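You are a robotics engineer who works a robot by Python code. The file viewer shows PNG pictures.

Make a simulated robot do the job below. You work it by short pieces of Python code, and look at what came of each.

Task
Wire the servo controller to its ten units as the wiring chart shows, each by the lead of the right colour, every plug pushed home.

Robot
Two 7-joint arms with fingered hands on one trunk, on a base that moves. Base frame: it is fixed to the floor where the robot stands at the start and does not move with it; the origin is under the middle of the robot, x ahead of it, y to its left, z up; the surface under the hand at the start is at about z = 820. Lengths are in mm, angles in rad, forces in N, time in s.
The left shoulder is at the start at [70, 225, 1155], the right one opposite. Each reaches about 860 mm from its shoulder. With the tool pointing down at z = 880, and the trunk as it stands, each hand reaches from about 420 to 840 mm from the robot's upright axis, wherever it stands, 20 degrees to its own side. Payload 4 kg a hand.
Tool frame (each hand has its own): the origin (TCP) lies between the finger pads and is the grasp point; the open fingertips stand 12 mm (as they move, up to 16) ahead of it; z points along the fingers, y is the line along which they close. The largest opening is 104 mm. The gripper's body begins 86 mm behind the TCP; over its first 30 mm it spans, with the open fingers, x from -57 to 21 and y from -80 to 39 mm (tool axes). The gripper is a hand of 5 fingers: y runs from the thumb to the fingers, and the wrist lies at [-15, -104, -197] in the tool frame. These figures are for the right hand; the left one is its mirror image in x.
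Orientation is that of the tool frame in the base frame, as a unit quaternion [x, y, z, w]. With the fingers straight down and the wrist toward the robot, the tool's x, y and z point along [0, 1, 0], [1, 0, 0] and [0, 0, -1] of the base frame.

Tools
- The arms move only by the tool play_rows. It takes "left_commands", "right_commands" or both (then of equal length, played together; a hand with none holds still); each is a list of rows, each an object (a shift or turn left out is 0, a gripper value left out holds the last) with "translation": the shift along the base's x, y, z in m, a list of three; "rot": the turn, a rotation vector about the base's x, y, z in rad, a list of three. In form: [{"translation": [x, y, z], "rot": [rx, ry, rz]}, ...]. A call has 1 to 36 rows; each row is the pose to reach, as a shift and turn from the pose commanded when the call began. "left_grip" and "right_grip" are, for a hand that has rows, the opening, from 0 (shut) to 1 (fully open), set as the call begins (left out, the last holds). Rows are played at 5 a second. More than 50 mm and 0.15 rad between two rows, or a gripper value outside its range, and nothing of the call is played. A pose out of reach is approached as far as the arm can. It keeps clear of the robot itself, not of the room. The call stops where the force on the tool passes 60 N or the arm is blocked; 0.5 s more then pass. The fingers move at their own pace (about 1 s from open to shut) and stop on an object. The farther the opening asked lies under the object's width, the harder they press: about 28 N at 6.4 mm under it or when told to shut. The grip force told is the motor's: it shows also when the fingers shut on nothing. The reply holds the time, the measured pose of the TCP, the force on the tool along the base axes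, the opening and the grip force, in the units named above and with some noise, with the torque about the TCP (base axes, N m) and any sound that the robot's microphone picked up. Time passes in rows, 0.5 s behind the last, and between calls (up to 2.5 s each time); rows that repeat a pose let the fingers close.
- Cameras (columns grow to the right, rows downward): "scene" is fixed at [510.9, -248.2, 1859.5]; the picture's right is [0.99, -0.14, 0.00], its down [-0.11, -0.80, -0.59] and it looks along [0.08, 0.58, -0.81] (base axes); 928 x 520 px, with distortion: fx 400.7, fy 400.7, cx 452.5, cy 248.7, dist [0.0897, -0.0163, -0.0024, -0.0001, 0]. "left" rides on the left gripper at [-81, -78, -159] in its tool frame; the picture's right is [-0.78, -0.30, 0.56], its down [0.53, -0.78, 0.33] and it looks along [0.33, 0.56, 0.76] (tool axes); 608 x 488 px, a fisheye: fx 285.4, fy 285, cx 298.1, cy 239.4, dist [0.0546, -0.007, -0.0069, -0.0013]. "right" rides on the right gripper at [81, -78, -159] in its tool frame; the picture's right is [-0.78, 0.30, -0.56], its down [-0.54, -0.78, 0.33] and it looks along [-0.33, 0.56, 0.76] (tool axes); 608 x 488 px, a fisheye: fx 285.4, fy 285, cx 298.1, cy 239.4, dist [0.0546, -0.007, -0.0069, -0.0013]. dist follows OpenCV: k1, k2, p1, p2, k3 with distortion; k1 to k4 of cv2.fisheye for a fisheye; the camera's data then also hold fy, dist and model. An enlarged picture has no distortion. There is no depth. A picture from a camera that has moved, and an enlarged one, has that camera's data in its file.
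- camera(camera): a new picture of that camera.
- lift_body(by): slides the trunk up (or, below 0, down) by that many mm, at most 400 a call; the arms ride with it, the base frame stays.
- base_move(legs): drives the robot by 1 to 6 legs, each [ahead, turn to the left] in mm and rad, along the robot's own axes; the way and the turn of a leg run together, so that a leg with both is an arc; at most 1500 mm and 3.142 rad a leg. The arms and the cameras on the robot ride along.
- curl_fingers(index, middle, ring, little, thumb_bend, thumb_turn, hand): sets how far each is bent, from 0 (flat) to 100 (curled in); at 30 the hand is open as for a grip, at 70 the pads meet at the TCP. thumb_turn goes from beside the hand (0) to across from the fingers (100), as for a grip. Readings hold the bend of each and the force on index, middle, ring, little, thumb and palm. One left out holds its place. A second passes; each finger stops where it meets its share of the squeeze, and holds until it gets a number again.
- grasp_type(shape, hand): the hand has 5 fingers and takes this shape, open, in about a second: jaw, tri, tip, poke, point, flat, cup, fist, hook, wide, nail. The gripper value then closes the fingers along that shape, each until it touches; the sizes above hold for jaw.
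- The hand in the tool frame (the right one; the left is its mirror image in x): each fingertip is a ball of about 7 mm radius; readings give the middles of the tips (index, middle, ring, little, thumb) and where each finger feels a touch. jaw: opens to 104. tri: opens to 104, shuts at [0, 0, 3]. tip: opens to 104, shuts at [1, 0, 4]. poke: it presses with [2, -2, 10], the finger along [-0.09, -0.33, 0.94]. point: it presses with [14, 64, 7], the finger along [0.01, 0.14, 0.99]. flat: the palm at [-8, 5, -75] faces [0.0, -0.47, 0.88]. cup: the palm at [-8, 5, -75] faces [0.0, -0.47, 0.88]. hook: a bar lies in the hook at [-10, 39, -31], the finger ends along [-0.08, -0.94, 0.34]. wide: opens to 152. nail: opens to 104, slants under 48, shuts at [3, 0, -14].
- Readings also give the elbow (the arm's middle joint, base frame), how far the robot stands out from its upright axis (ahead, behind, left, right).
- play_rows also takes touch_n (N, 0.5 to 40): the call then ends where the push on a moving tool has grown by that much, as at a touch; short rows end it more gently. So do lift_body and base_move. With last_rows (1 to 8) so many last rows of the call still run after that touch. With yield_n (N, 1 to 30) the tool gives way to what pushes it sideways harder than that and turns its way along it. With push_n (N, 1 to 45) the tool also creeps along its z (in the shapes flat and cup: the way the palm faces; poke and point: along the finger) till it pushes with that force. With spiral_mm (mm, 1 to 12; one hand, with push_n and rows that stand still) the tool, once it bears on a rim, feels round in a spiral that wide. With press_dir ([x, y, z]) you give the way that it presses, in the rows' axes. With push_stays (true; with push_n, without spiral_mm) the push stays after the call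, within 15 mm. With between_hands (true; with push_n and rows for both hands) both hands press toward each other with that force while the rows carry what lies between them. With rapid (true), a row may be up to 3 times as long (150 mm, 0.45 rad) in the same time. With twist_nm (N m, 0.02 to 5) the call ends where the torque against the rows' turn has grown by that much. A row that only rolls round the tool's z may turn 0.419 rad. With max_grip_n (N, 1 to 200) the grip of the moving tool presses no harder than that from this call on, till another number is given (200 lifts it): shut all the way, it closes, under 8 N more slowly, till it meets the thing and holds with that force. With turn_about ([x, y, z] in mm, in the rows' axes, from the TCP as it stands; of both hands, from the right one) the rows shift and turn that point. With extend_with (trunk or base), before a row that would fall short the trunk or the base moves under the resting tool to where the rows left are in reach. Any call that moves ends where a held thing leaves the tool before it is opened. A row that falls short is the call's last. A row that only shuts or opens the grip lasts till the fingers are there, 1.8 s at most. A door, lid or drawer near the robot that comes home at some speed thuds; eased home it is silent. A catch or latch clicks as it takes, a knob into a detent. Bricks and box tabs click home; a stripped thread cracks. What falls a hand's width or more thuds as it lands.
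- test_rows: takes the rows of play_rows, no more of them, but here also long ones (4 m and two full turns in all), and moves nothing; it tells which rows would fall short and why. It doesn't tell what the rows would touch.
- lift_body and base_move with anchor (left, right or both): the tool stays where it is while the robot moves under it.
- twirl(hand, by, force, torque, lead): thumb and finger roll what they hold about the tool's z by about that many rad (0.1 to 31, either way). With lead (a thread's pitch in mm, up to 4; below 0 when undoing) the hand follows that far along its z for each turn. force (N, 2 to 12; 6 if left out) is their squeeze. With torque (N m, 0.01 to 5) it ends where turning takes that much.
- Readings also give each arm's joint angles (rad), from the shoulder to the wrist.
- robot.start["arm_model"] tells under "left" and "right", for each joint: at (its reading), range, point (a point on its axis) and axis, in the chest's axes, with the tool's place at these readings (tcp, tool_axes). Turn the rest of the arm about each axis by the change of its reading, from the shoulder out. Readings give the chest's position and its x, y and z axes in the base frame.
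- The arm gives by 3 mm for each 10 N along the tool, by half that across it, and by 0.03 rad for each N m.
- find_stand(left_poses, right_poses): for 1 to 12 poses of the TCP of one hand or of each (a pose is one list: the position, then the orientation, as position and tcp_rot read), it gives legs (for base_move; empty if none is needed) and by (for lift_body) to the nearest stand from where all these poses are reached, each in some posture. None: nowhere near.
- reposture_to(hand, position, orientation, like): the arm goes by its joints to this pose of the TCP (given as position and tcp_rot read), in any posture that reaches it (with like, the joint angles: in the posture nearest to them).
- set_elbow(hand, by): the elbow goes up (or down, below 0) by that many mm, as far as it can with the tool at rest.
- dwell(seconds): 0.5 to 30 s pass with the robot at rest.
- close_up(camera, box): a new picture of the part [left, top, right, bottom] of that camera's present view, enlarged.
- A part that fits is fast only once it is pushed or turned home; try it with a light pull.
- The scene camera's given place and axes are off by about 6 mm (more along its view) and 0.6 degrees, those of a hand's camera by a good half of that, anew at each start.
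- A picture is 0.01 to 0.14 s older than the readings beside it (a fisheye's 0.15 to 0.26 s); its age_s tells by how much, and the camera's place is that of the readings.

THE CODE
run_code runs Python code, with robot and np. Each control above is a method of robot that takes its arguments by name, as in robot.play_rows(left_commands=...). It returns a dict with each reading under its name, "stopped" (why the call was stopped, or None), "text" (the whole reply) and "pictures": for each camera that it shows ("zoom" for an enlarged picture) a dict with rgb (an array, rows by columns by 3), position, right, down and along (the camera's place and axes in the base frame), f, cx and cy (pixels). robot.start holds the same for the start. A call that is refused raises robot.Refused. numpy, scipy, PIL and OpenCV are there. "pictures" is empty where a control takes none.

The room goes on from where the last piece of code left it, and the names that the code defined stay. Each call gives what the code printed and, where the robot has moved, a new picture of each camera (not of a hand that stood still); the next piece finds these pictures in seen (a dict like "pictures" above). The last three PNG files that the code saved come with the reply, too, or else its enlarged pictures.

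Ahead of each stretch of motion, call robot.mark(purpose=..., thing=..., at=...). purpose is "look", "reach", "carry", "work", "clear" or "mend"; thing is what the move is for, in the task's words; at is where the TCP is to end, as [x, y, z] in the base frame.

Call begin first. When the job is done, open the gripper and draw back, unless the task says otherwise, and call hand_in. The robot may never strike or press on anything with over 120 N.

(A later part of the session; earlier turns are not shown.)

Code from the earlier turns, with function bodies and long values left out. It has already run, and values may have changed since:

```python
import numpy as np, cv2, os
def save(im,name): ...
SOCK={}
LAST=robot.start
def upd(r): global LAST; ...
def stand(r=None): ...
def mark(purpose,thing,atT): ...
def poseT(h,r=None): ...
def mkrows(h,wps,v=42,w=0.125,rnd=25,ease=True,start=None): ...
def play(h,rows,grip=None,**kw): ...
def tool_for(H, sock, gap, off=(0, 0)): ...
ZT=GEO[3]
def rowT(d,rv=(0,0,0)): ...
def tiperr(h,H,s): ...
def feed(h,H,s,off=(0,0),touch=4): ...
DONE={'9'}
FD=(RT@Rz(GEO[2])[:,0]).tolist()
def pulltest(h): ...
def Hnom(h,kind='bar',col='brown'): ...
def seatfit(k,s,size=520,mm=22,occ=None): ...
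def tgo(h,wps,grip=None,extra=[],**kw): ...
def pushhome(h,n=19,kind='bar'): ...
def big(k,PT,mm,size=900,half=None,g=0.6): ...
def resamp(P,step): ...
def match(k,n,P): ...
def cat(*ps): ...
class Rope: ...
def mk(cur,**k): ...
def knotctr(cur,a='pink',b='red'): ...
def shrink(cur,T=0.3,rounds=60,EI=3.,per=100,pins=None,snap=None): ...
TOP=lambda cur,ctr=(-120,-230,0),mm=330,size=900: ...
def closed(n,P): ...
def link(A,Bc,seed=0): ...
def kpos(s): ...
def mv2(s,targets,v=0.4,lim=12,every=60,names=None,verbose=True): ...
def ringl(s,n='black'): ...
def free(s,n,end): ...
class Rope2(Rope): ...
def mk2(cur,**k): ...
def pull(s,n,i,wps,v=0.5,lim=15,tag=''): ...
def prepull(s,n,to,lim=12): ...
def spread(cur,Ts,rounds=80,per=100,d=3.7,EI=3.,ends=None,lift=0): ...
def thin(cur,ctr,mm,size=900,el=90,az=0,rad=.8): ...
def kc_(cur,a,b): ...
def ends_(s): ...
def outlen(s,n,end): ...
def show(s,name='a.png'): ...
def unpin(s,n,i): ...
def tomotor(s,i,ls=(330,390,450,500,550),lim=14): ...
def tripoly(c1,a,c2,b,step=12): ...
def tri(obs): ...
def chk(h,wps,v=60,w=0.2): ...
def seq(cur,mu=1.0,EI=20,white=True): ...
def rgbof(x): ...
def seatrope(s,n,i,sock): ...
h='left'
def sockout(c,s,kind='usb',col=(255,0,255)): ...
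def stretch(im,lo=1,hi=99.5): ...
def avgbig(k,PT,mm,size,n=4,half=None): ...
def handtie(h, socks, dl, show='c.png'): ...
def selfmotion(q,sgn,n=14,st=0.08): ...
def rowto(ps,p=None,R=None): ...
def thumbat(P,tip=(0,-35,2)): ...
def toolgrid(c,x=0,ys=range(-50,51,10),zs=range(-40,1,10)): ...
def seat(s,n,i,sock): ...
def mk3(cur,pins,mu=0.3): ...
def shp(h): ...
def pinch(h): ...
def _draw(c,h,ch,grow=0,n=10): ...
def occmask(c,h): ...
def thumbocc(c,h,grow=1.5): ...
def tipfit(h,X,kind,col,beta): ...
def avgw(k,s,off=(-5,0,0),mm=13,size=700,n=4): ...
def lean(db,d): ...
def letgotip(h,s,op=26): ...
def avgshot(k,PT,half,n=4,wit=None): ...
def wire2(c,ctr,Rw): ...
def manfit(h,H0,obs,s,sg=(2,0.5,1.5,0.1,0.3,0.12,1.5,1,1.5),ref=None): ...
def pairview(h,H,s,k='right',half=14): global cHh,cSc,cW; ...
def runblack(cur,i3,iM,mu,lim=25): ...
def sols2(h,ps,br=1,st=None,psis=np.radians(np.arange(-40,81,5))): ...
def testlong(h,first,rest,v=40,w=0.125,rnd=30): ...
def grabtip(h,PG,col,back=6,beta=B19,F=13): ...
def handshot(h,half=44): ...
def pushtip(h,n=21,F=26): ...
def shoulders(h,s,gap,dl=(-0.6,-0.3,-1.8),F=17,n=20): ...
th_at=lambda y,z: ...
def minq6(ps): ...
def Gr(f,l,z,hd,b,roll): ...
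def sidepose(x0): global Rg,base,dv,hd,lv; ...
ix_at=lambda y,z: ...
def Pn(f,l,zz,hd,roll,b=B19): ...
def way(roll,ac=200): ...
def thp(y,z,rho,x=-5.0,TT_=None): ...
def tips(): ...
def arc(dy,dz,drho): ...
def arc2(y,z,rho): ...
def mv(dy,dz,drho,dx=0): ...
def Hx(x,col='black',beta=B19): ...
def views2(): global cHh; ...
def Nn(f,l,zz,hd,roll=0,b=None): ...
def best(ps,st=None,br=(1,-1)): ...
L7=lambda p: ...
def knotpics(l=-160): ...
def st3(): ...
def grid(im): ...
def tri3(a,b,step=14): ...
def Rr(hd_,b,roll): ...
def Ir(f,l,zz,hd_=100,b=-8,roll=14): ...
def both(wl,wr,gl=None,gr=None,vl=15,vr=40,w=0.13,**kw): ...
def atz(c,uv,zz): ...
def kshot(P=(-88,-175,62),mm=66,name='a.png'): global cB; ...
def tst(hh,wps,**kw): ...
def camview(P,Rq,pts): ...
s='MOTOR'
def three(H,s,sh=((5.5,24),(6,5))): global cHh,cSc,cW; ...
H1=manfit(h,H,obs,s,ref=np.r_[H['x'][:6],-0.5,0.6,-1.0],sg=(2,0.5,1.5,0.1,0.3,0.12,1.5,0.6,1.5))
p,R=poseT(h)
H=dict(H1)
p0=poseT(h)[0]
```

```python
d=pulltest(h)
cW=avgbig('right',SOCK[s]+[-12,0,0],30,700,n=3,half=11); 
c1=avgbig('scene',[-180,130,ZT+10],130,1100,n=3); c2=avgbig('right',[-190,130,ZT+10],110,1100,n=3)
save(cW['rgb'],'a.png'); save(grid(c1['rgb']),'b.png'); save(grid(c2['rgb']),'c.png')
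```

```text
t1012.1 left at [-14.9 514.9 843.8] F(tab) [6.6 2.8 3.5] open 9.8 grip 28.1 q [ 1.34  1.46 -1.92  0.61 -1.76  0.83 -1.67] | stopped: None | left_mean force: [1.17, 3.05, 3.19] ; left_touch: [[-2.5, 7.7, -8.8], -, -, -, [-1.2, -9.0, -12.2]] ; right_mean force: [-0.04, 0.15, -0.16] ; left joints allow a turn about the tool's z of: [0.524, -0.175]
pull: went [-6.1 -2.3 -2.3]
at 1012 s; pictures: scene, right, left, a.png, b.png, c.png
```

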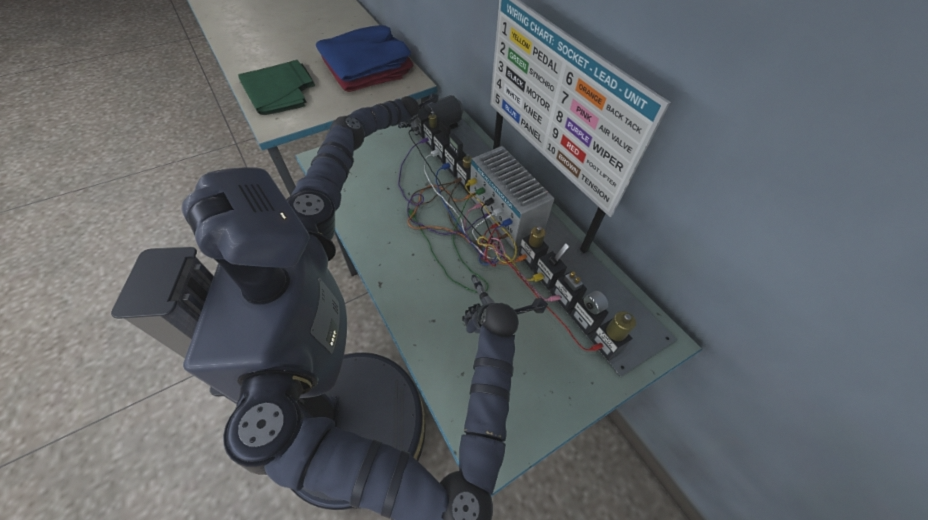

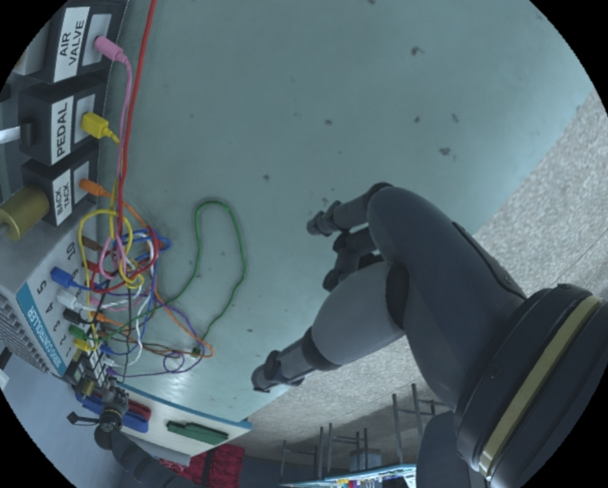

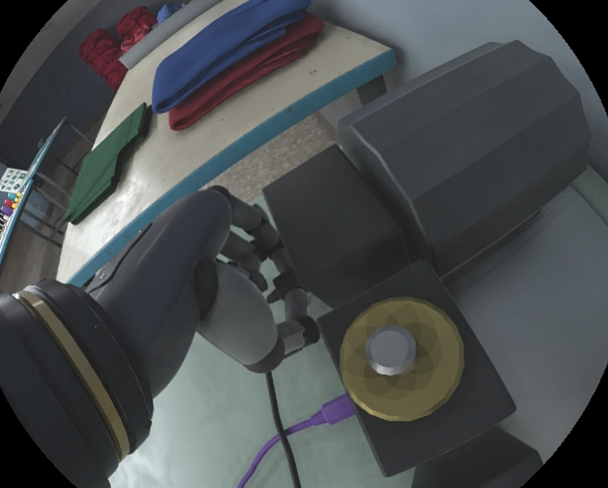

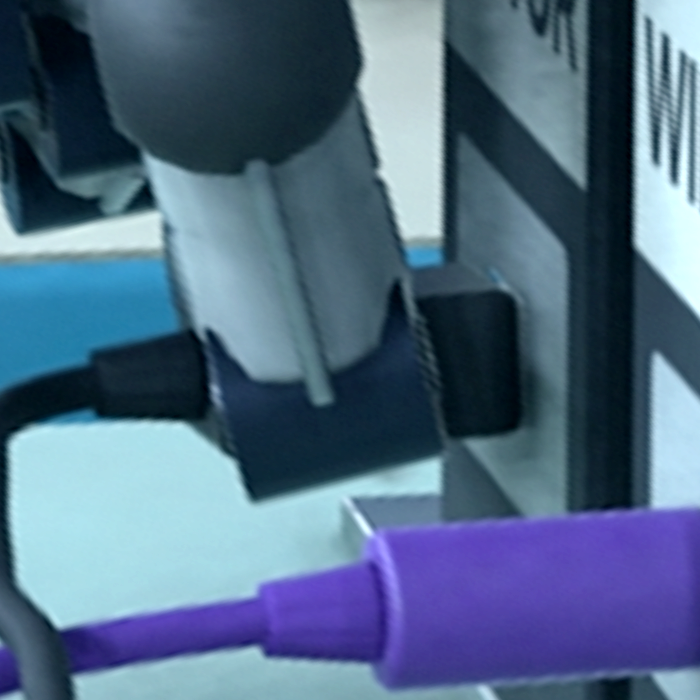

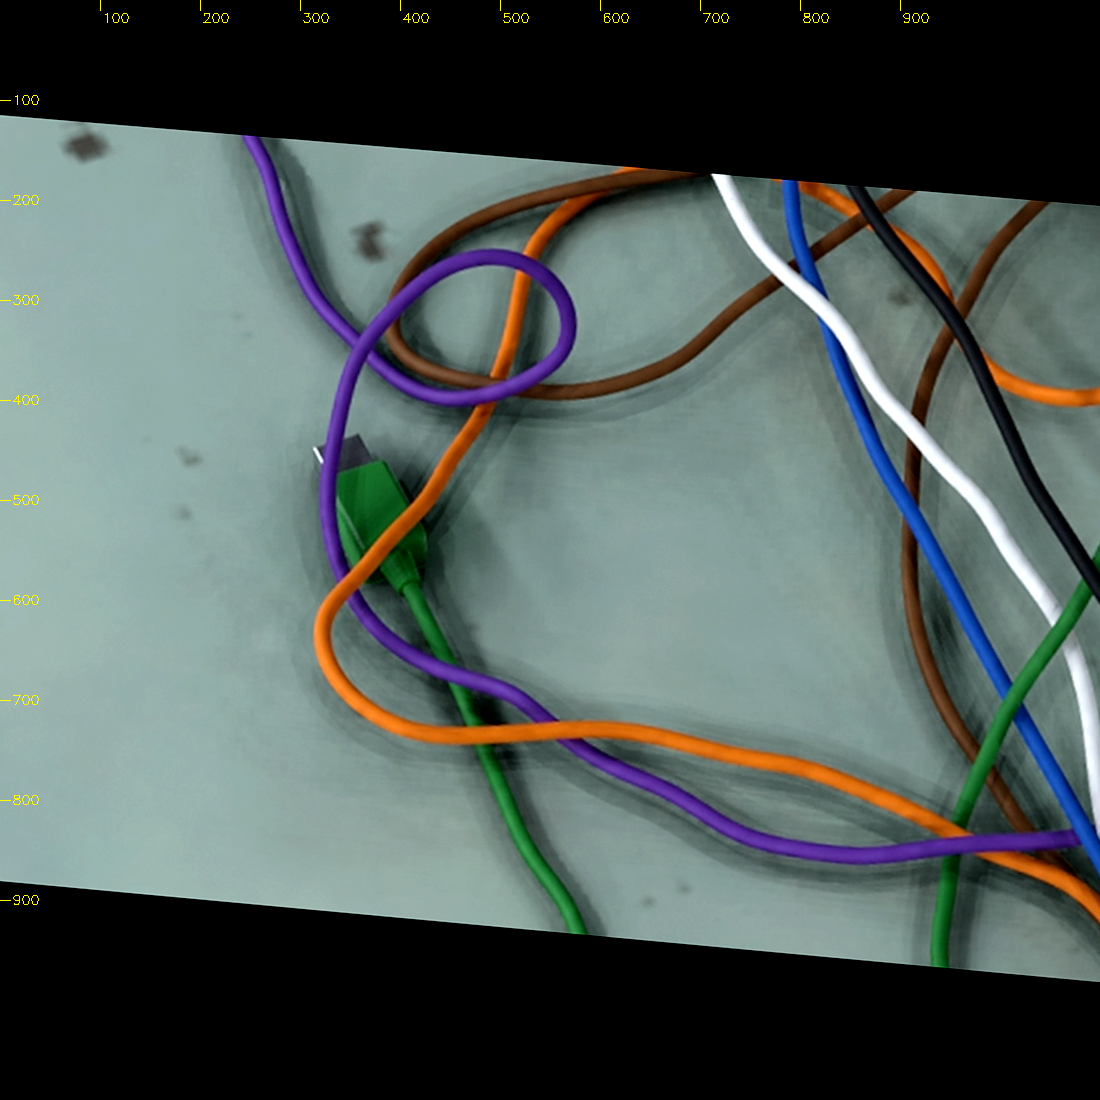

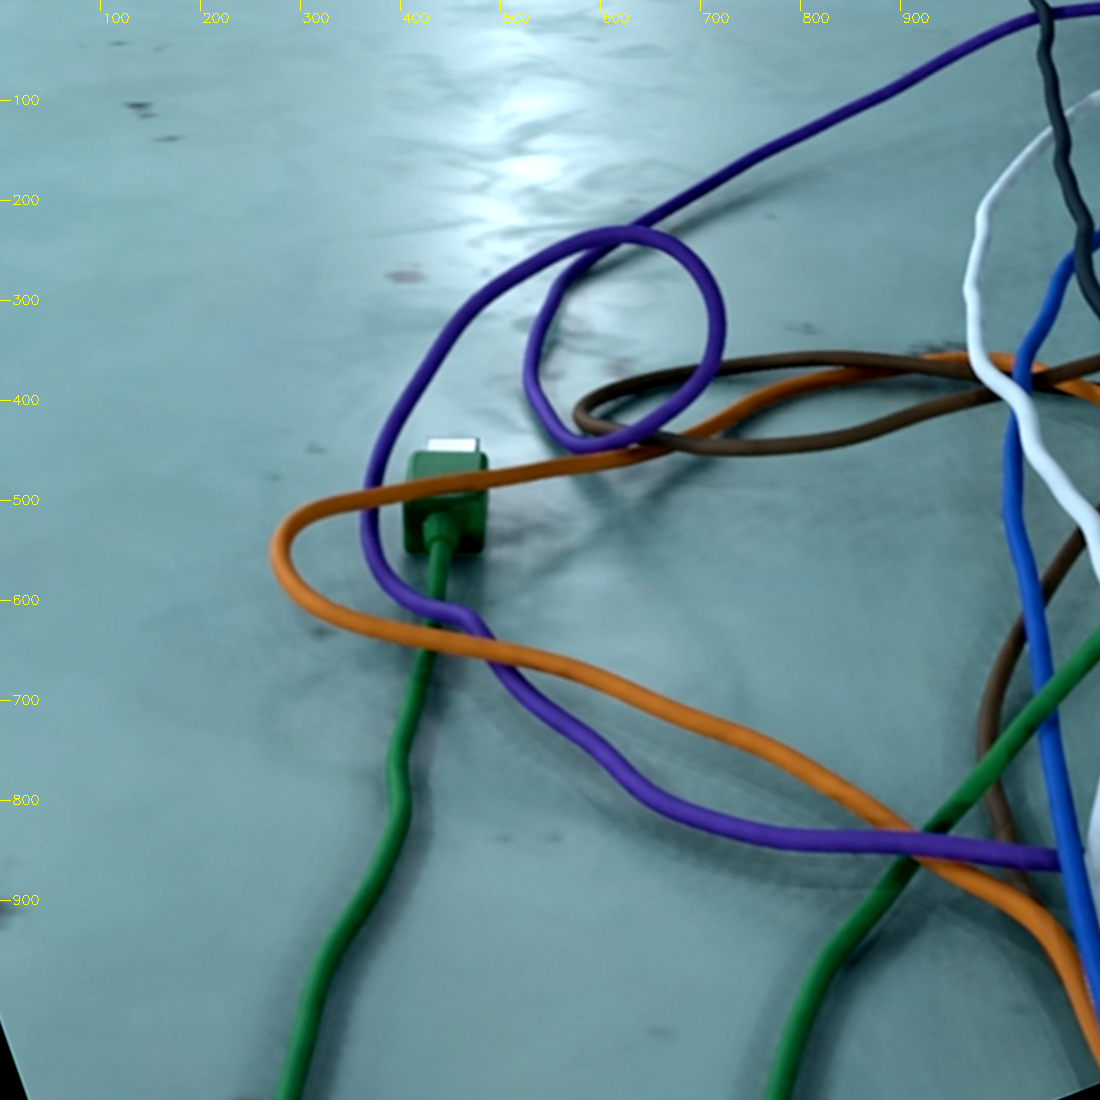

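```python
print('green in scene',[atz(c1,uv,2) for uv in [(430,630),(475,730),(500,790),(530,860),(580,930)]])
print('green in right',[atz(c2,uv,2) for uv in [(435,600),(420,680),(398,770),(398,830),(370,890),(325,970),(290,1090)]])
Hn=Hnom('left','usb','green'); st0=stand()
for hd_ in (-0.7,-0.8,-0.9,-1.0,-1.1):
    st=np.array([st0[0],st0[1],hd_,st0[3]]); print('heading',hd_)
    for s_,g in (('SYN',30),('SYN',-22),('AIR',-20),('PEDAL',-20)):
        print('   ',s_,g,best(tool_for(Hn,s_,g),st=st,br=(1,)))
for a in [(-235,40,3,90,0),(-250,-100,10,90,0),(-225,20,6,90,0),(-225,20,6,75,0)]:
    print(a,best(Nn(*a),br=(1,)))
```

```text
green in scene [array([-213.1,  125.1,    2. ]), array([-215.6,   93. ,    2. ]), array([-217.5,   74.4,    2. ]), array([-219.5,   53. ,    2. ]), array([-217.3,   30.2,    2. ])]
green in right [array([-212.9,  123.6,    2. ]), array([-214.5,   89.6,    2. ]), array([-217. ,   55.3,    2. ]), array([-216. ,   34.5,    2. ]), array([-219.8,   14.9,    2. ]), array([-225.6,   -9.1,    2. ]), array([-228.7,  -41.6,    2. ])]
heading -0.7
    SYN 30 psi 40 q [ 1.53 -0.06 -2.29  0.48 -1.39  1.75 -0.31] mg 0.26
    SYN -22 none
    AIR -20 psi 35 q [ 1.61  0.24 -2.22  0.82 -1.52  1.68 -0.25] mg 0.32
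    PEDAL -20 psi 29 q [ 1.68  0.52 -2.18  1.21 -1.64  1.68 -0.13] mg 0.33
heading -0.8
    SYN 30 psi 40 q [ 1.62  0.15 -2.3   0.77 -1.37  1.71 -0.16] mg 0.27
    SYN -22 none
    AIR -20 psi 35 q [ 1.66  0.42 -2.24  1.   -1.52  1.67 -0.16] mg 0.32
    PEDAL -20 psi 29 q [ 1.72  0.68 -2.22  1.33 -1.65  1.67 -0.07] mg 0.34
heading -0.9
    SYN 30 psi 35 q [ 1.65  0.35 -2.23  0.96 -1.44  1.72 -0.06] mg 0.29
    SYN -22 psi 35 q [ 1.57  0.31 -2.21  0.66 -1.5   1.72 -0.28] mg 0.29
    AIR -20 psi 29 q [ 1.67  0.61 -2.18  1.15 -1.6   1.7  -0.09] mg 0.30
    PEDAL -20 psi 29 q [ 1.77  0.84 -2.28  1.44 -1.66  1.66 -0.03] mg 0.29
heading -1.0
    SYN 30 psi 35 q [ 1.7   0.52 -2.27  1.12 -1.44  1.7   0.01] mg 0.30
    SYN -22 psi 35 q [ 1.63  0.5  -2.24  0.87 -1.49  1.7  -0.18] mg 0.31
    AIR -20 psi 29 q [ 1.72  0.78 -2.23  1.27 -1.61  1.69 -0.04] mg 0.31
    PEDAL -20 psi 25 q [ 1.77  1.04 -2.23  1.53 -1.74  1.72 -0.01] mg 0.29
heading -1.1
    SYN 30 psi 29 q [ 1.7   0.72 -2.21  1.24 -1.52  1.73  0.07] mg 0.27
    SYN -22 psi 35 q [ 1.69  0.68 -2.28  1.03 -1.5   1.68 -0.11] mg 0.29
    AIR -20 psi 29 q [ 1.78  0.94 -2.3   1.37 -1.62  1.68 -0.01] mg 0.27
    PEDAL -20 psi 20 q [ 1.74  1.24 -2.15  1.61 -1.82  1.77 -0.01] mg 0.23
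(-235, 40, 3, 90, 0) psi 20 q [ 1.6   1.21 -2.1   1.82 -1.24  1.61  1.08] mg 0.40
(-250, -100, 10, 90, 0) psi 20 q [ 1.6   0.84 -2.07  1.76 -1.06  1.49  1.32] mg 0.49
(-225, 20, 6, 90, 0) psi 20 q [ 1.6   1.15 -2.09  1.78 -1.2   1.61  1.1 ] mg 0.40
(-225, 20, 6, 75, 0) psi 20 q [ 1.61  1.1  -2.11  1.84 -1.31  1.66  0.98] mg 0.35
at 1012 s; pictures: none, as the robot has not moved
```

```python
p,R=poseT(h); mark('clear','black plug in MOTOR',p+[-60,-10,70])
rows=[rowT(d) for d in ([2.5,1,1],[2.5,1,1],[2.5,1,5],[1,1,13],[-2,1,25],[-12,0,40],[-30,-3,55],[-48,-7,65],[-60,-10,70])]
r=play(h,rows,grip=24/104); DONE.add('MOTOR')
cW=avgbig('right',SOCK[s]+[-12,0,0],34,800,n=4,half=13); cSc=avgbig('scene',SOCK[s]+[-12,0,0],34,800,n=4,half=12)
save(np.hstack([cW['rgb'],cSc['rgb']]),'a.png')
c=avgbig('right',[-60,-200,ZT+40],170,1100,n=2); save(c['rgb'],'b.png')
```

```text
t1014.4 left at [-76.3 503.2 914.6] F(tab) [-0.1  0.4 -0.2] open 23.8 grip 0.0 q [ 1.52  1.81 -1.7   1.13 -2.14  1.12 -1.59] | stopped: None | left joints allow a turn about the tool's z of: [0.873, -0.873]
at 1014 s; pictures: scene, left, a.png, b.png
```

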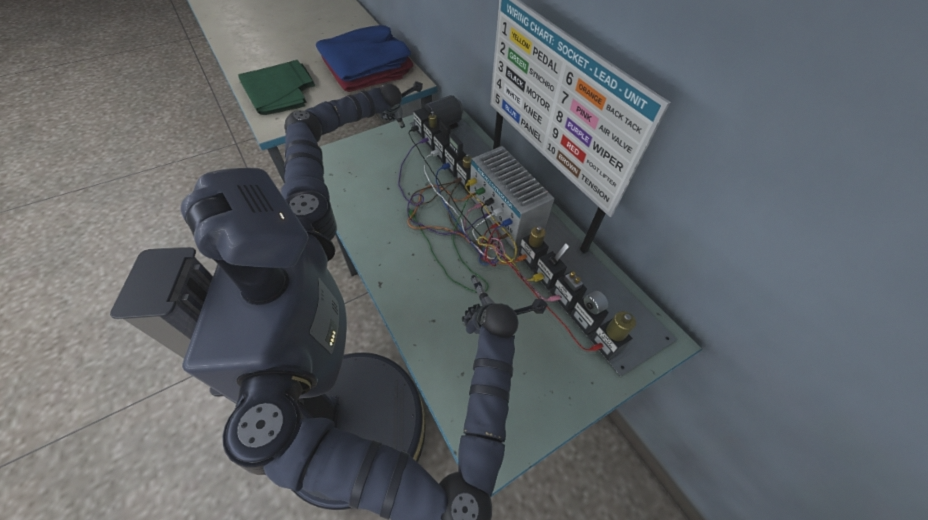

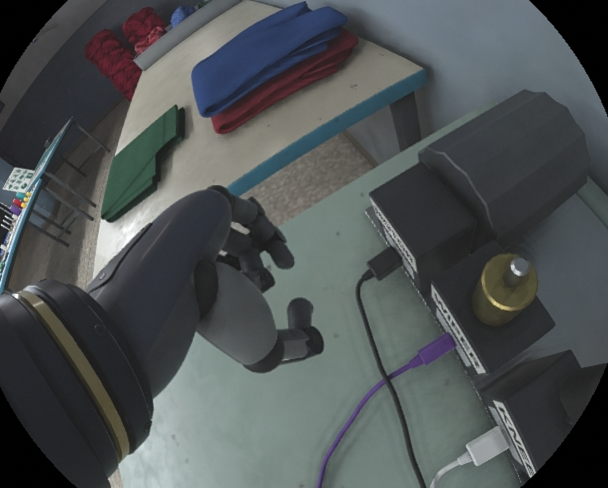

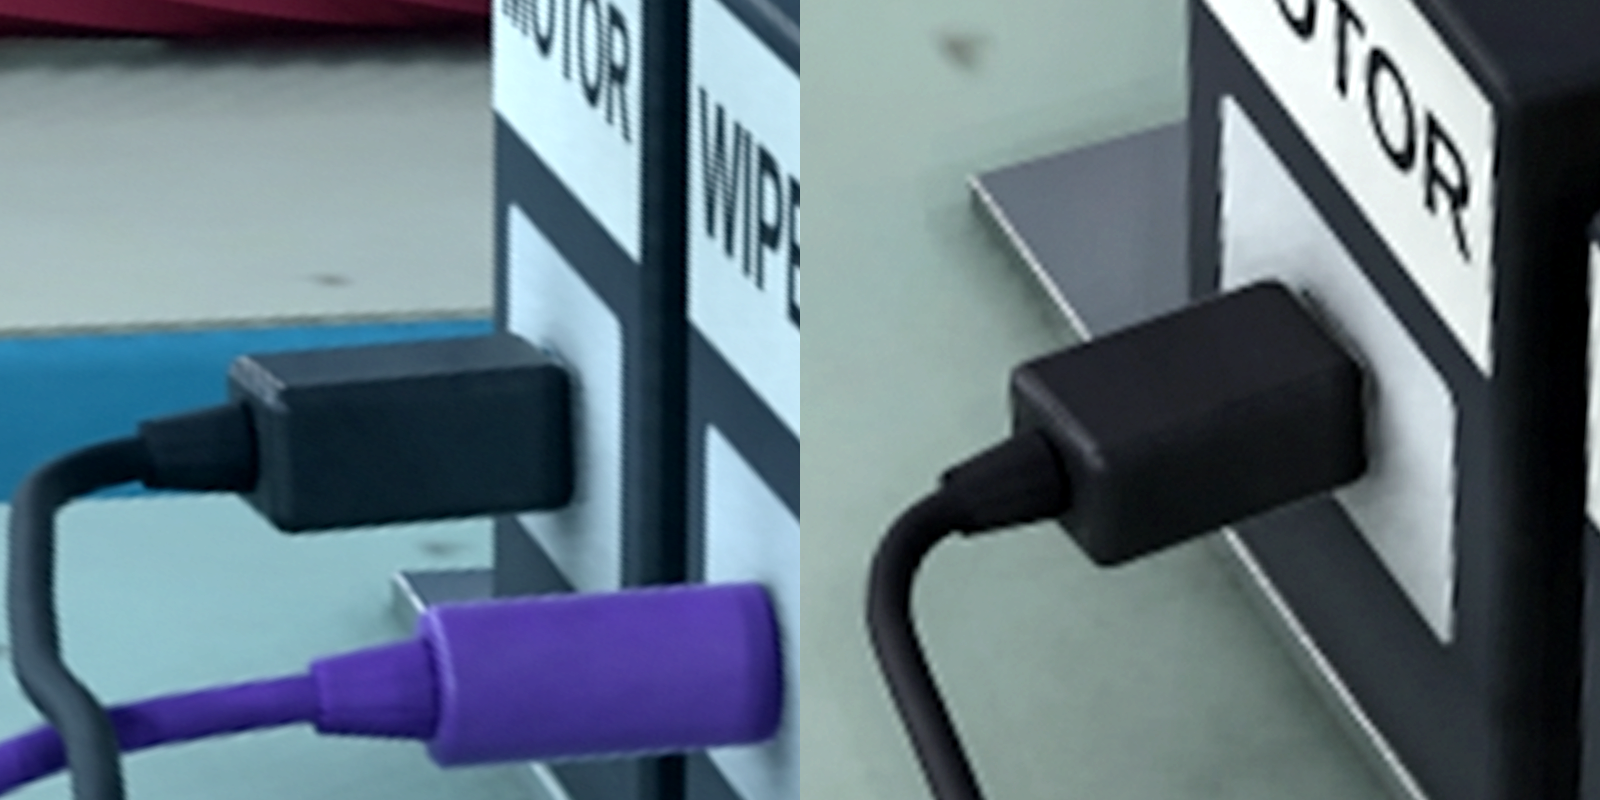

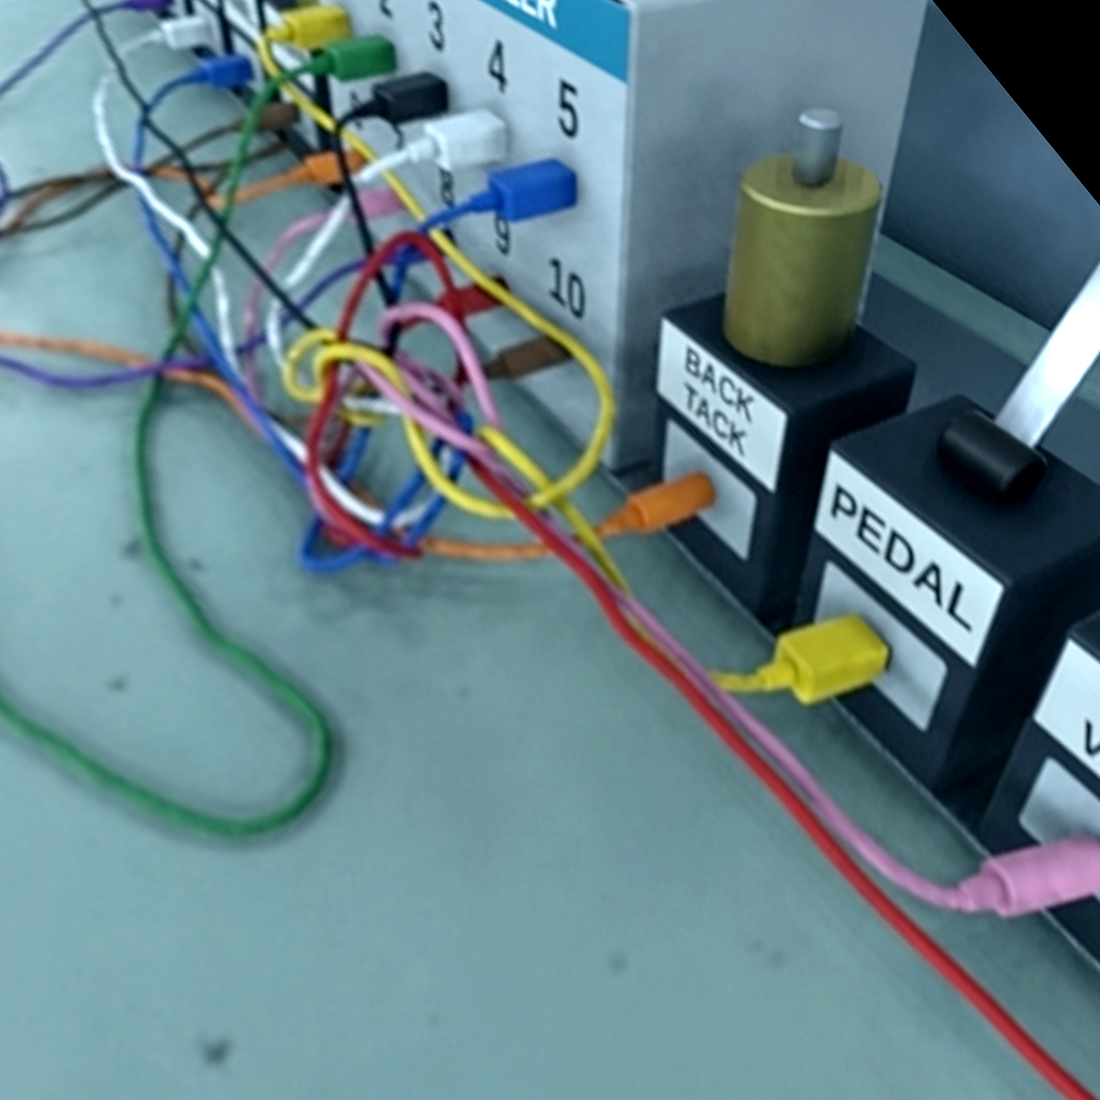

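```python
ims=[]
for s_ in ('MOTOR','WIPER','KNEE','PANEL'):
    c=avgbig('left',SOCK[s_]+[-10,0,0],24,520,n=3); ims.append(c['rgb'])
ims2=[]
for s_ in ('MOTOR','WIPER','KNEE','PANEL'):
    c=avgbig('scene',SOCK[s_]+[-10,0,0],24,520,n=3,half=9); ims2.append(c['rgb'])
save(np.vstack([np.hstack(ims),np.hstack(ims2)]),'a.png')
for k in ('left','scene'):
    for s_ in ('MOTOR','KNEE','PANEL'):
        try: o=seatfit(k,s_)
        except Exception as e: print(k,s_,e)
```

```text
Traceback (most recent call last):
  File "code187", line 3, in big
    z=corr(zoomP(k,c0,PT,half),k); s=straight(z,PT,mm,size); s['raw']=s['rgb']; s['rgb']=gam(s['rgb'],g).copy(); return s
           ~~~~~^^^^^^^^^^^^^^
  File "code16", line 21, in zoomP
    return zoomat(k,corr(c,k),T2B(PT),half,name)
  File "code4", line 10, in zoomat
    return zoom(cam,b,name)
  File "code66", line 25, in zoom
    p=fixcam(cam,robot.close_up(camera=cam,box=box)['pictures']['zoom'])
                 ~~~~~~~~~~~~~~^^^^^^^^^^^^^^^^^^^^
Refused: the box must be [left, top, right, bottom]
at 1014 s; pictures: 3053_zoom.png, 3055_zoom.png, 3057_zoom.png
```

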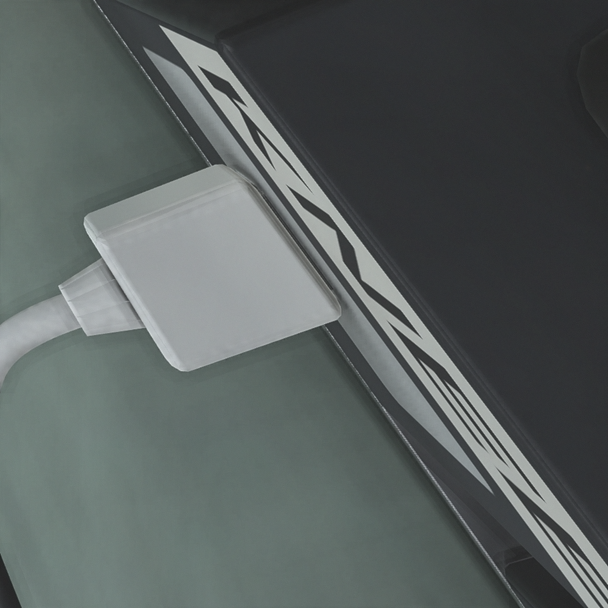

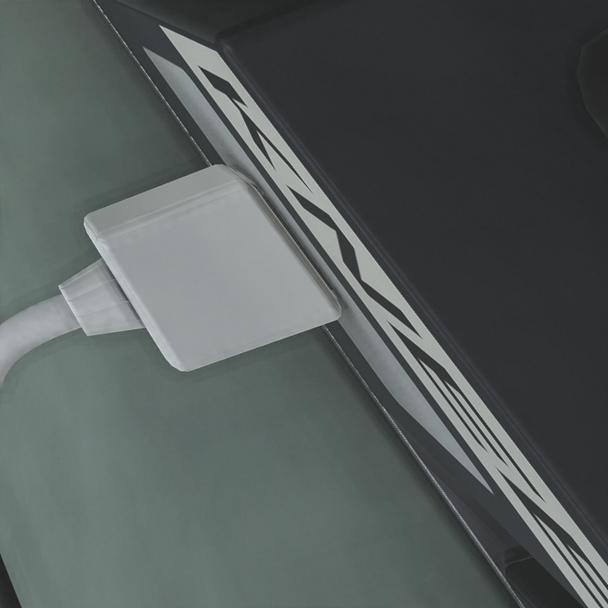

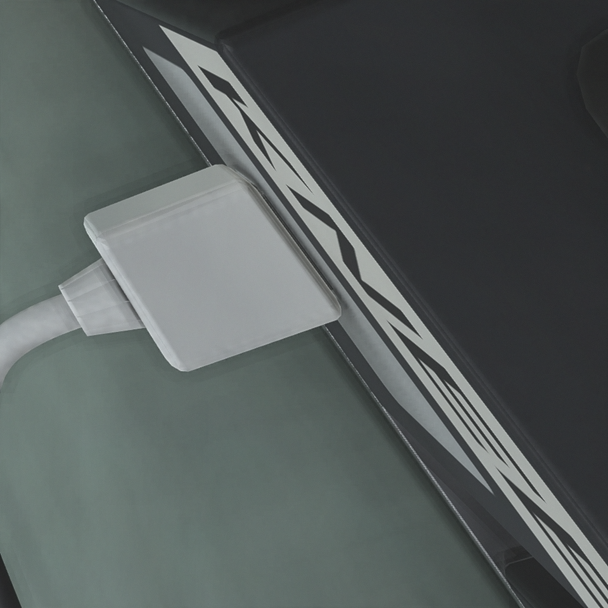

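```python
ims=[];ims2=[]
for s_ in ('MOTOR','WIPER','KNEE'):
    c=avgbig('left',SOCK[s_]+[-10,0,0],22,600,n=3); ims.append(c['rgb'])
    c=avgbig('scene',SOCK[s_]+[-10,0,0],22,600,n=3,half=9); ims2.append(c['rgb'])
save(np.vstack([np.hstack(ims),np.hstack(ims2)]),'a.png')
for k in ('left','scene'):
    for s_ in ('MOTOR','KNEE'):
        try: o=seatfit(k,s_)
        except Exception as e: print(k,s_,e)
```

```text
tie: no socket seen
MOTOR tied False gap 0.09 dz 0.24 yaw 2.3 droop 4.0 [0.19 0.21 0.48]
tie: no socket seen
KNEE tied False gap -0.56 dz 1.25 yaw 0.7 droop -2.5 [0.2  0.18 0.5 ]
tie: no socket seen
MOTOR tied False gap -0.11 dz -0.65 yaw 2.6 droop 3.1 [0.2  0.28 0.27]
tie: no socket seen
KNEE tied False gap 0.61 dz -0.77 yaw 1.4 droop -1.4 [0.21 0.27 0.3 ]
at 1014 s; pictures: a.png
```

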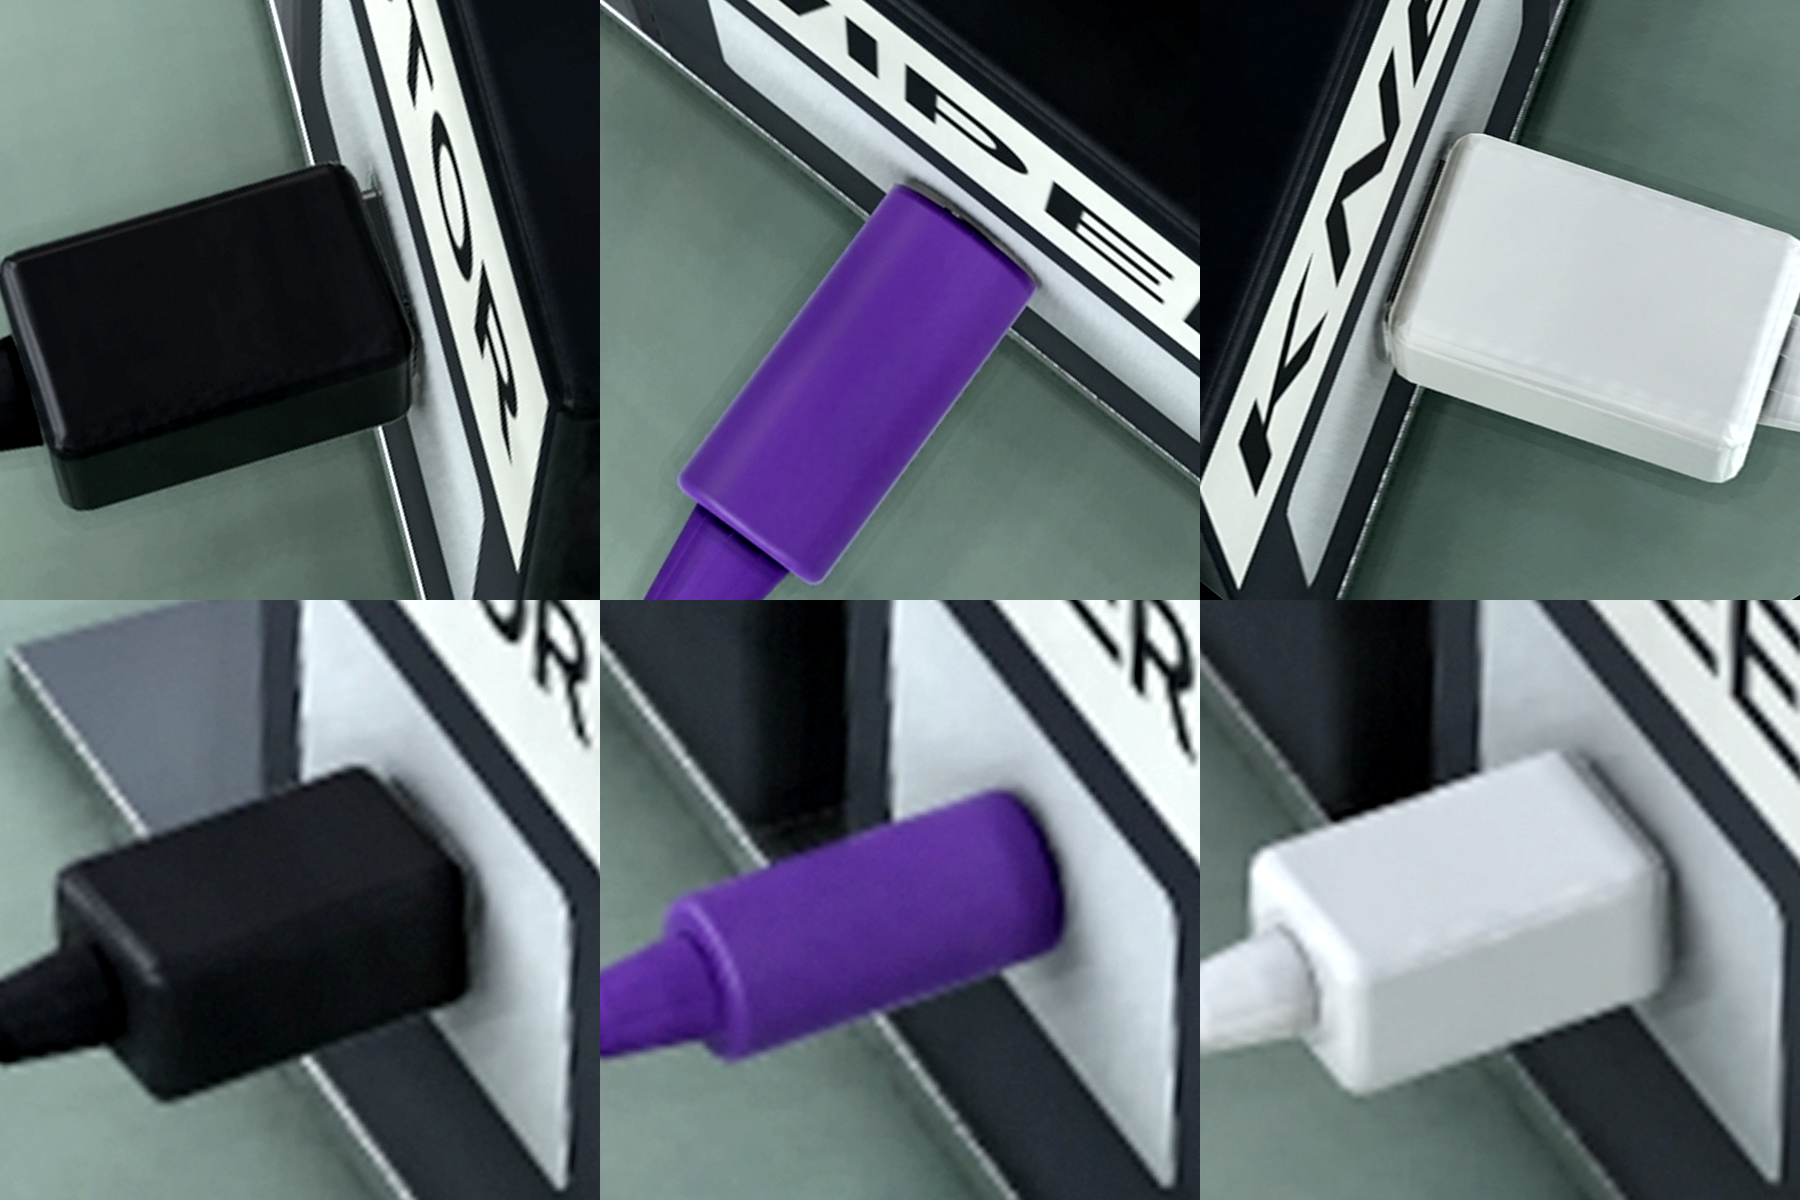

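```python
B10=np.radians(10)
pre=Pn(-219,20,32,87,0,b=B10)
wps=[Pn(-170,330,110,35,0,b=B10),Pn(-212,90,85,80,0,b=B10),pre]
print(tst('left',wps)[:200] if False else robot.test_rows(left_commands=mkrows(h,wps))['text'][:200])
mark('reach','green lead',Pn(-219,20,7,87,0,b=B10)[0])
r=upd(robot.grasp_type(shape='tip',hand='left'))
r=tgo(h,wps,grip=20/104)
p,R=poseT(h); print([(p+R@np.array(t)-[0,0,ZT]).round(1) for t in LAST['left_fingertips']])
cB=big('left',[-219,20,ZT+3],60,900); save(grid(cB['rgb']),'a.png')
```

```text
every row is in reach
left fingertips at the last pose, as now bent (base frame): [[524.0, 518.0, 865.0], [551.0, 510.0, 896.0], [559.0, 495.0, 903.0], [564.0, 484.0, 907.0], [561.0, 532.0, 867.0]]
t1019.5 left at [-218.1   16.6  854.4] F(tab) [ 0.1 -0.6 -1.2] open 22.3 grip 0.0 q [-0.96  2.17  0.39  1.83 -0.91  1.41  0.85] | stopped: None | left joints allow a turn about the tool's z of: [2.443, -2.793]
[array([-235.1,   19.1,   31.7]), array([-215.1,   -0.2,   80.2]), array([-213.5,  -17.8,   86.4]), array([-212.4,  -30.2,   89.5]), array([-200.1,   17.4,   32.2])]
at 1020 s; pictures: scene, left, a.png
```

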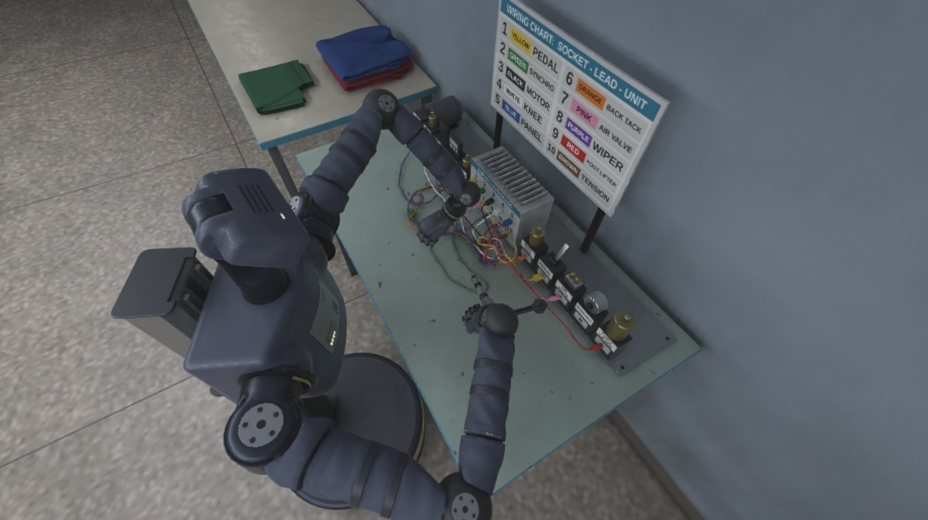

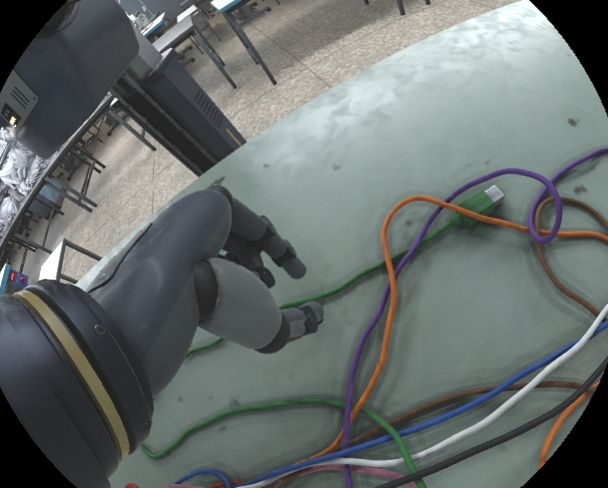

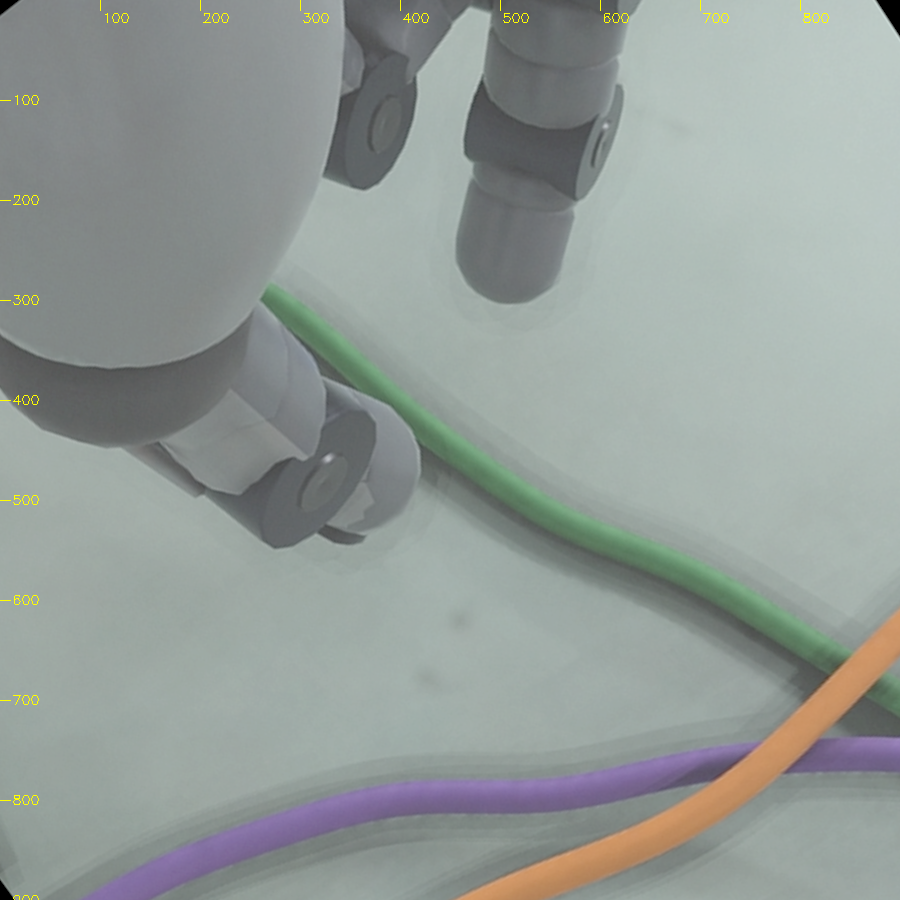

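```python
print([atz(cB,uv,2) for uv in [(280,297),(370,385),(450,455),(540,512),(640,555),(760,615)]])
print([j['range'] for j in robot.start['arm_model']['left']['joints']] if 'joints' in robot.start['arm_model']['left'] else robot.start['arm_model']['left'])
st=np.array([st0[0],st0[1],-1.0,st0[3]])
for ps,s__ in ((tool_for(Hn,'SYN',30),st),(tool_for(Hn,'SYN',-22),st),(tool_for(Hn,'PEDAL',-20),st),(Pn(-245,-130,12,87,0,b=B10),st0)):
    print([ (int(np.degrees(a[0])),a[1].round(2).tolist(),round(a[2],2)) for a in sols2(h,ps,1,st=s__,psis=np.radians(np.arange(10,61,10)))]); print()
```

```text
[array([-228.7,  -12.6,    2. ]), array([-222.8,    5.4,    2. ]), array([-218.8,   20.1,    2. ]), array([-217.2,   34.5,    2. ]), array([-218.1,   48.7,    2. ]), array([-218.1,   65.8,    2. ])]
{'at': [-0.11048, 1.46259, 1.07774, 1.8682, 1.5886, -1.89805, 0.21258], 'range': [[-1.15192, 2.96706], [-0.40143, 2.56563], [-2.56563, 2.56563], [0.03491, 2.51327], [-2.86234, 2.86234], [-2.00713, 2.00713], [-3.00197, 3.00197]], 'point': [[69.8, 154.7, 0.1], [69.8, 224.7, 0.1], [68.7, 323.2, -10.5], [77.2, 554.7, -18.9], [134.4, 554.4, 64.6], [249.4, 512.1, 236.2], [282.5, 512.1, 192.3]], 'axis': [[0.0, -1.0, -0.0002], [0.9939, 0.0, -0.11], [0.0119, -0.9942, 0.1072], [0.8238, -0.051, -0.5646], [-0.5453, 0.2004, -0.8139], [-0.1694, -0.9773, -0.1272], [-0.602, 0.0004, 0.7985]], 'slides': [False, False, False, False, False, False, False], 'tcp': [353.9, 497.1, 39.0], 'tool_axes': [[0.0009, 1.0, 0.0002], [1.0, -0.0009, 0.0002], [0.0002, 0.0002, -1.0]]}
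[(10, [1.46, 0.62, -1.76, 1.12, -1.81, 1.94, 0.0], np.float64(0.07)), (20, [1.56, 0.59, -1.97, 1.12, -1.66, 1.84, 0.02], np.float64(0.16)), (29, [1.66, 0.55, -2.17, 1.12, -1.51, 1.75, 0.02], np.float64(0.26)), (40, [1.74, 0.49, -2.36, 1.12, -1.37, 1.65, 0.01], np.float64(0.2)), (50, [1.8, 0.42, -2.54, 1.12, -1.22, 1.56, -0.02], np.float64(0.03))]

[(10, [1.44, 0.57, -1.74, 0.87, -1.89, 1.89, -0.2], np.float64(0.12)), (20, [1.52, 0.55, -1.94, 0.87, -1.73, 1.82, -0.18], np.float64(0.19)), (29, [1.6, 0.52, -2.14, 0.87, -1.57, 1.74, -0.18], np.float64(0.27)), (40, [1.66, 0.48, -2.33, 0.87, -1.42, 1.66, -0.18], np.float64(0.24)), (50, [1.71, 0.42, -2.51, 0.87, -1.26, 1.59, -0.2], np.float64(0.05))]

[(10, [1.43, 1.11, -1.73, 1.53, -1.94, 1.9, -0.06], np.float64(0.11)), (20, [1.67, 1.07, -2.07, 1.53, -1.8, 1.78, -0.02], np.float64(0.23)), (29, [1.85, 1.0, -2.36, 1.53, -1.68, 1.66, 0.0], np.float64(0.2)), (50, [-1.09, 2.34, 0.36, 1.53, -1.43, 1.41, -0.0], np.float64(0.06)), (59, [-1.04, 2.45, 0.2, 1.53, -1.3, 1.29, -0.03], np.float64(0.11))]

[(10, [1.48, 0.84, -1.83, 1.75, -1.1, 1.59, 1.32], np.float64(0.42)), (20, [1.65, 0.79, -2.07, 1.75, -0.99, 1.47, 1.25], np.float64(0.49)), (29, [1.8, 0.72, -2.29, 1.75, -0.87, 1.36, 1.17], np.float64(0.28)), (40, [1.91, 0.63, -2.48, 1.75, -0.74, 1.26, 1.07], np.float64(0.09))]
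at 1020 s; pictures: none, as the robot has not moved
```

```python
for e in [(-245,-130,12,87),(-240,-110,12,87),(-245,-130,12,80),(-235,-90,12,87)]:
    wps=[Pn(-219,20,7,80,0,b=B10),Pn(*e,0,b=B10)]
    t=robot.test_rows(left_commands=mkrows(h,wps,v=20))['text']; print(e,t[:330].replace('\n',' | '))
for hd_ in (-1.1,-1.25,-1.4):
    st=np.array([st0[0],st0[1],hd_,st0[3]]); print('heading',hd_)
    for s_,g in (('SYN',30),('SYN',-22),('AIR',-20),('PEDAL',-20)):
        o=[a for a in sols2(h,tool_for(Hn,s_,g),1,st=st,psis=np.radians(np.arange(20,91,4))) if a[1][1]>1.6]
        print('  ',s_,g,(lambda b:(int(np.degrees(b[0])),b[1].round(2),round(b[2],2)))(max(o,key=lambda a:a[2])) if o else None)
```

```text
(-245, -130, 12, 87) left hand would fall short: row 11 (row 11: joint 1, 2 at its end (1 is at the shoulder); short by 6.0 mm and 0.0 rad; another posture of the arm reaches the last pose; with extend_with the robot looks for a place from which the rows are in reach) | left fingertips at the last pose, as now bent (base frame): [[557.0, 373.0, 829.0]
(-240, -110, 12, 87) every row is in reach | left fingertips at the last pose, as now bent (base frame): [[554.0, 393.0, 829.0], [579.0, 384.0, 878.0], [588.0, 369.0, 883.0], [593.0, 358.0, 887.0], [586.0, 406.0, 830.0]]
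(-245, -130, 12, 80) left hand would fall short: row 10, 11 (row 10: joint 1, 2 at its end (1 is at the shoulder); short by 12.0 mm and 0.0 rad; another posture of the arm reaches the last pose; with extend_with the robot looks for a place from which the rows are in reach) | left fingertips at the last pose, as now bent (base frame): [[556.0, 375.0, 8
(-235, -90, 12, 87) every row is in reach | left fingertips at the last pose, as now bent (base frame): [[551.0, 414.0, 829.0], [576.0, 404.0, 878.0], [585.0, 389.0, 883.0], [590.0, 378.0, 887.0], [584.0, 426.0, 830.0]]
heading -1.1
   SYN 30 None
   SYN -22 None
   AIR -20 (64, array([-1.11,  2.51,  0.19,  1.37, -1.16,  1.31, -0.08]), np.float64(0.04))
   PEDAL -20 (59, array([-0.93,  2.33,  0.07,  1.61, -1.34,  1.26, -0.  ]), np.float64(0.22))
heading -1.25
   SYN 30 (64, array([-1.09,  2.5 ,  0.18,  1.4 , -1.08,  1.34,  0.03]), np.float64(0.06))
   SYN -22 None
   AIR -20 (64, array([-0.95,  2.33,  0.01,  1.5 , -1.21,  1.26, -0.03]), np.float64(0.2))
   PEDAL -20 (44, array([-0.64,  1.97, -0.07,  1.7 , -1.59,  1.45,  0.04]), np.float64(0.51))
heading -1.4
   SYN 30 (64, array([-0.93,  2.32, -0.01,  1.52, -1.13,  1.29,  0.06]), np.float64(0.22))
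   SYN -22 (64, array([-1.  ,  2.27,  0.02,  1.33, -1.14,  1.32, -0.09]), np.float64(0.15))
   AIR -20 (44, array([-0.63,  1.94, -0.09,  1.59, -1.52,  1.47,  0.03]), np.float64(0.52))
   PEDAL -20 (48, array([-0.11,  1.94, -0.69,  1.76, -1.6 ,  1.37,  0.03]), np.float64(0.63))
at 1020 s; pictures: scene
```

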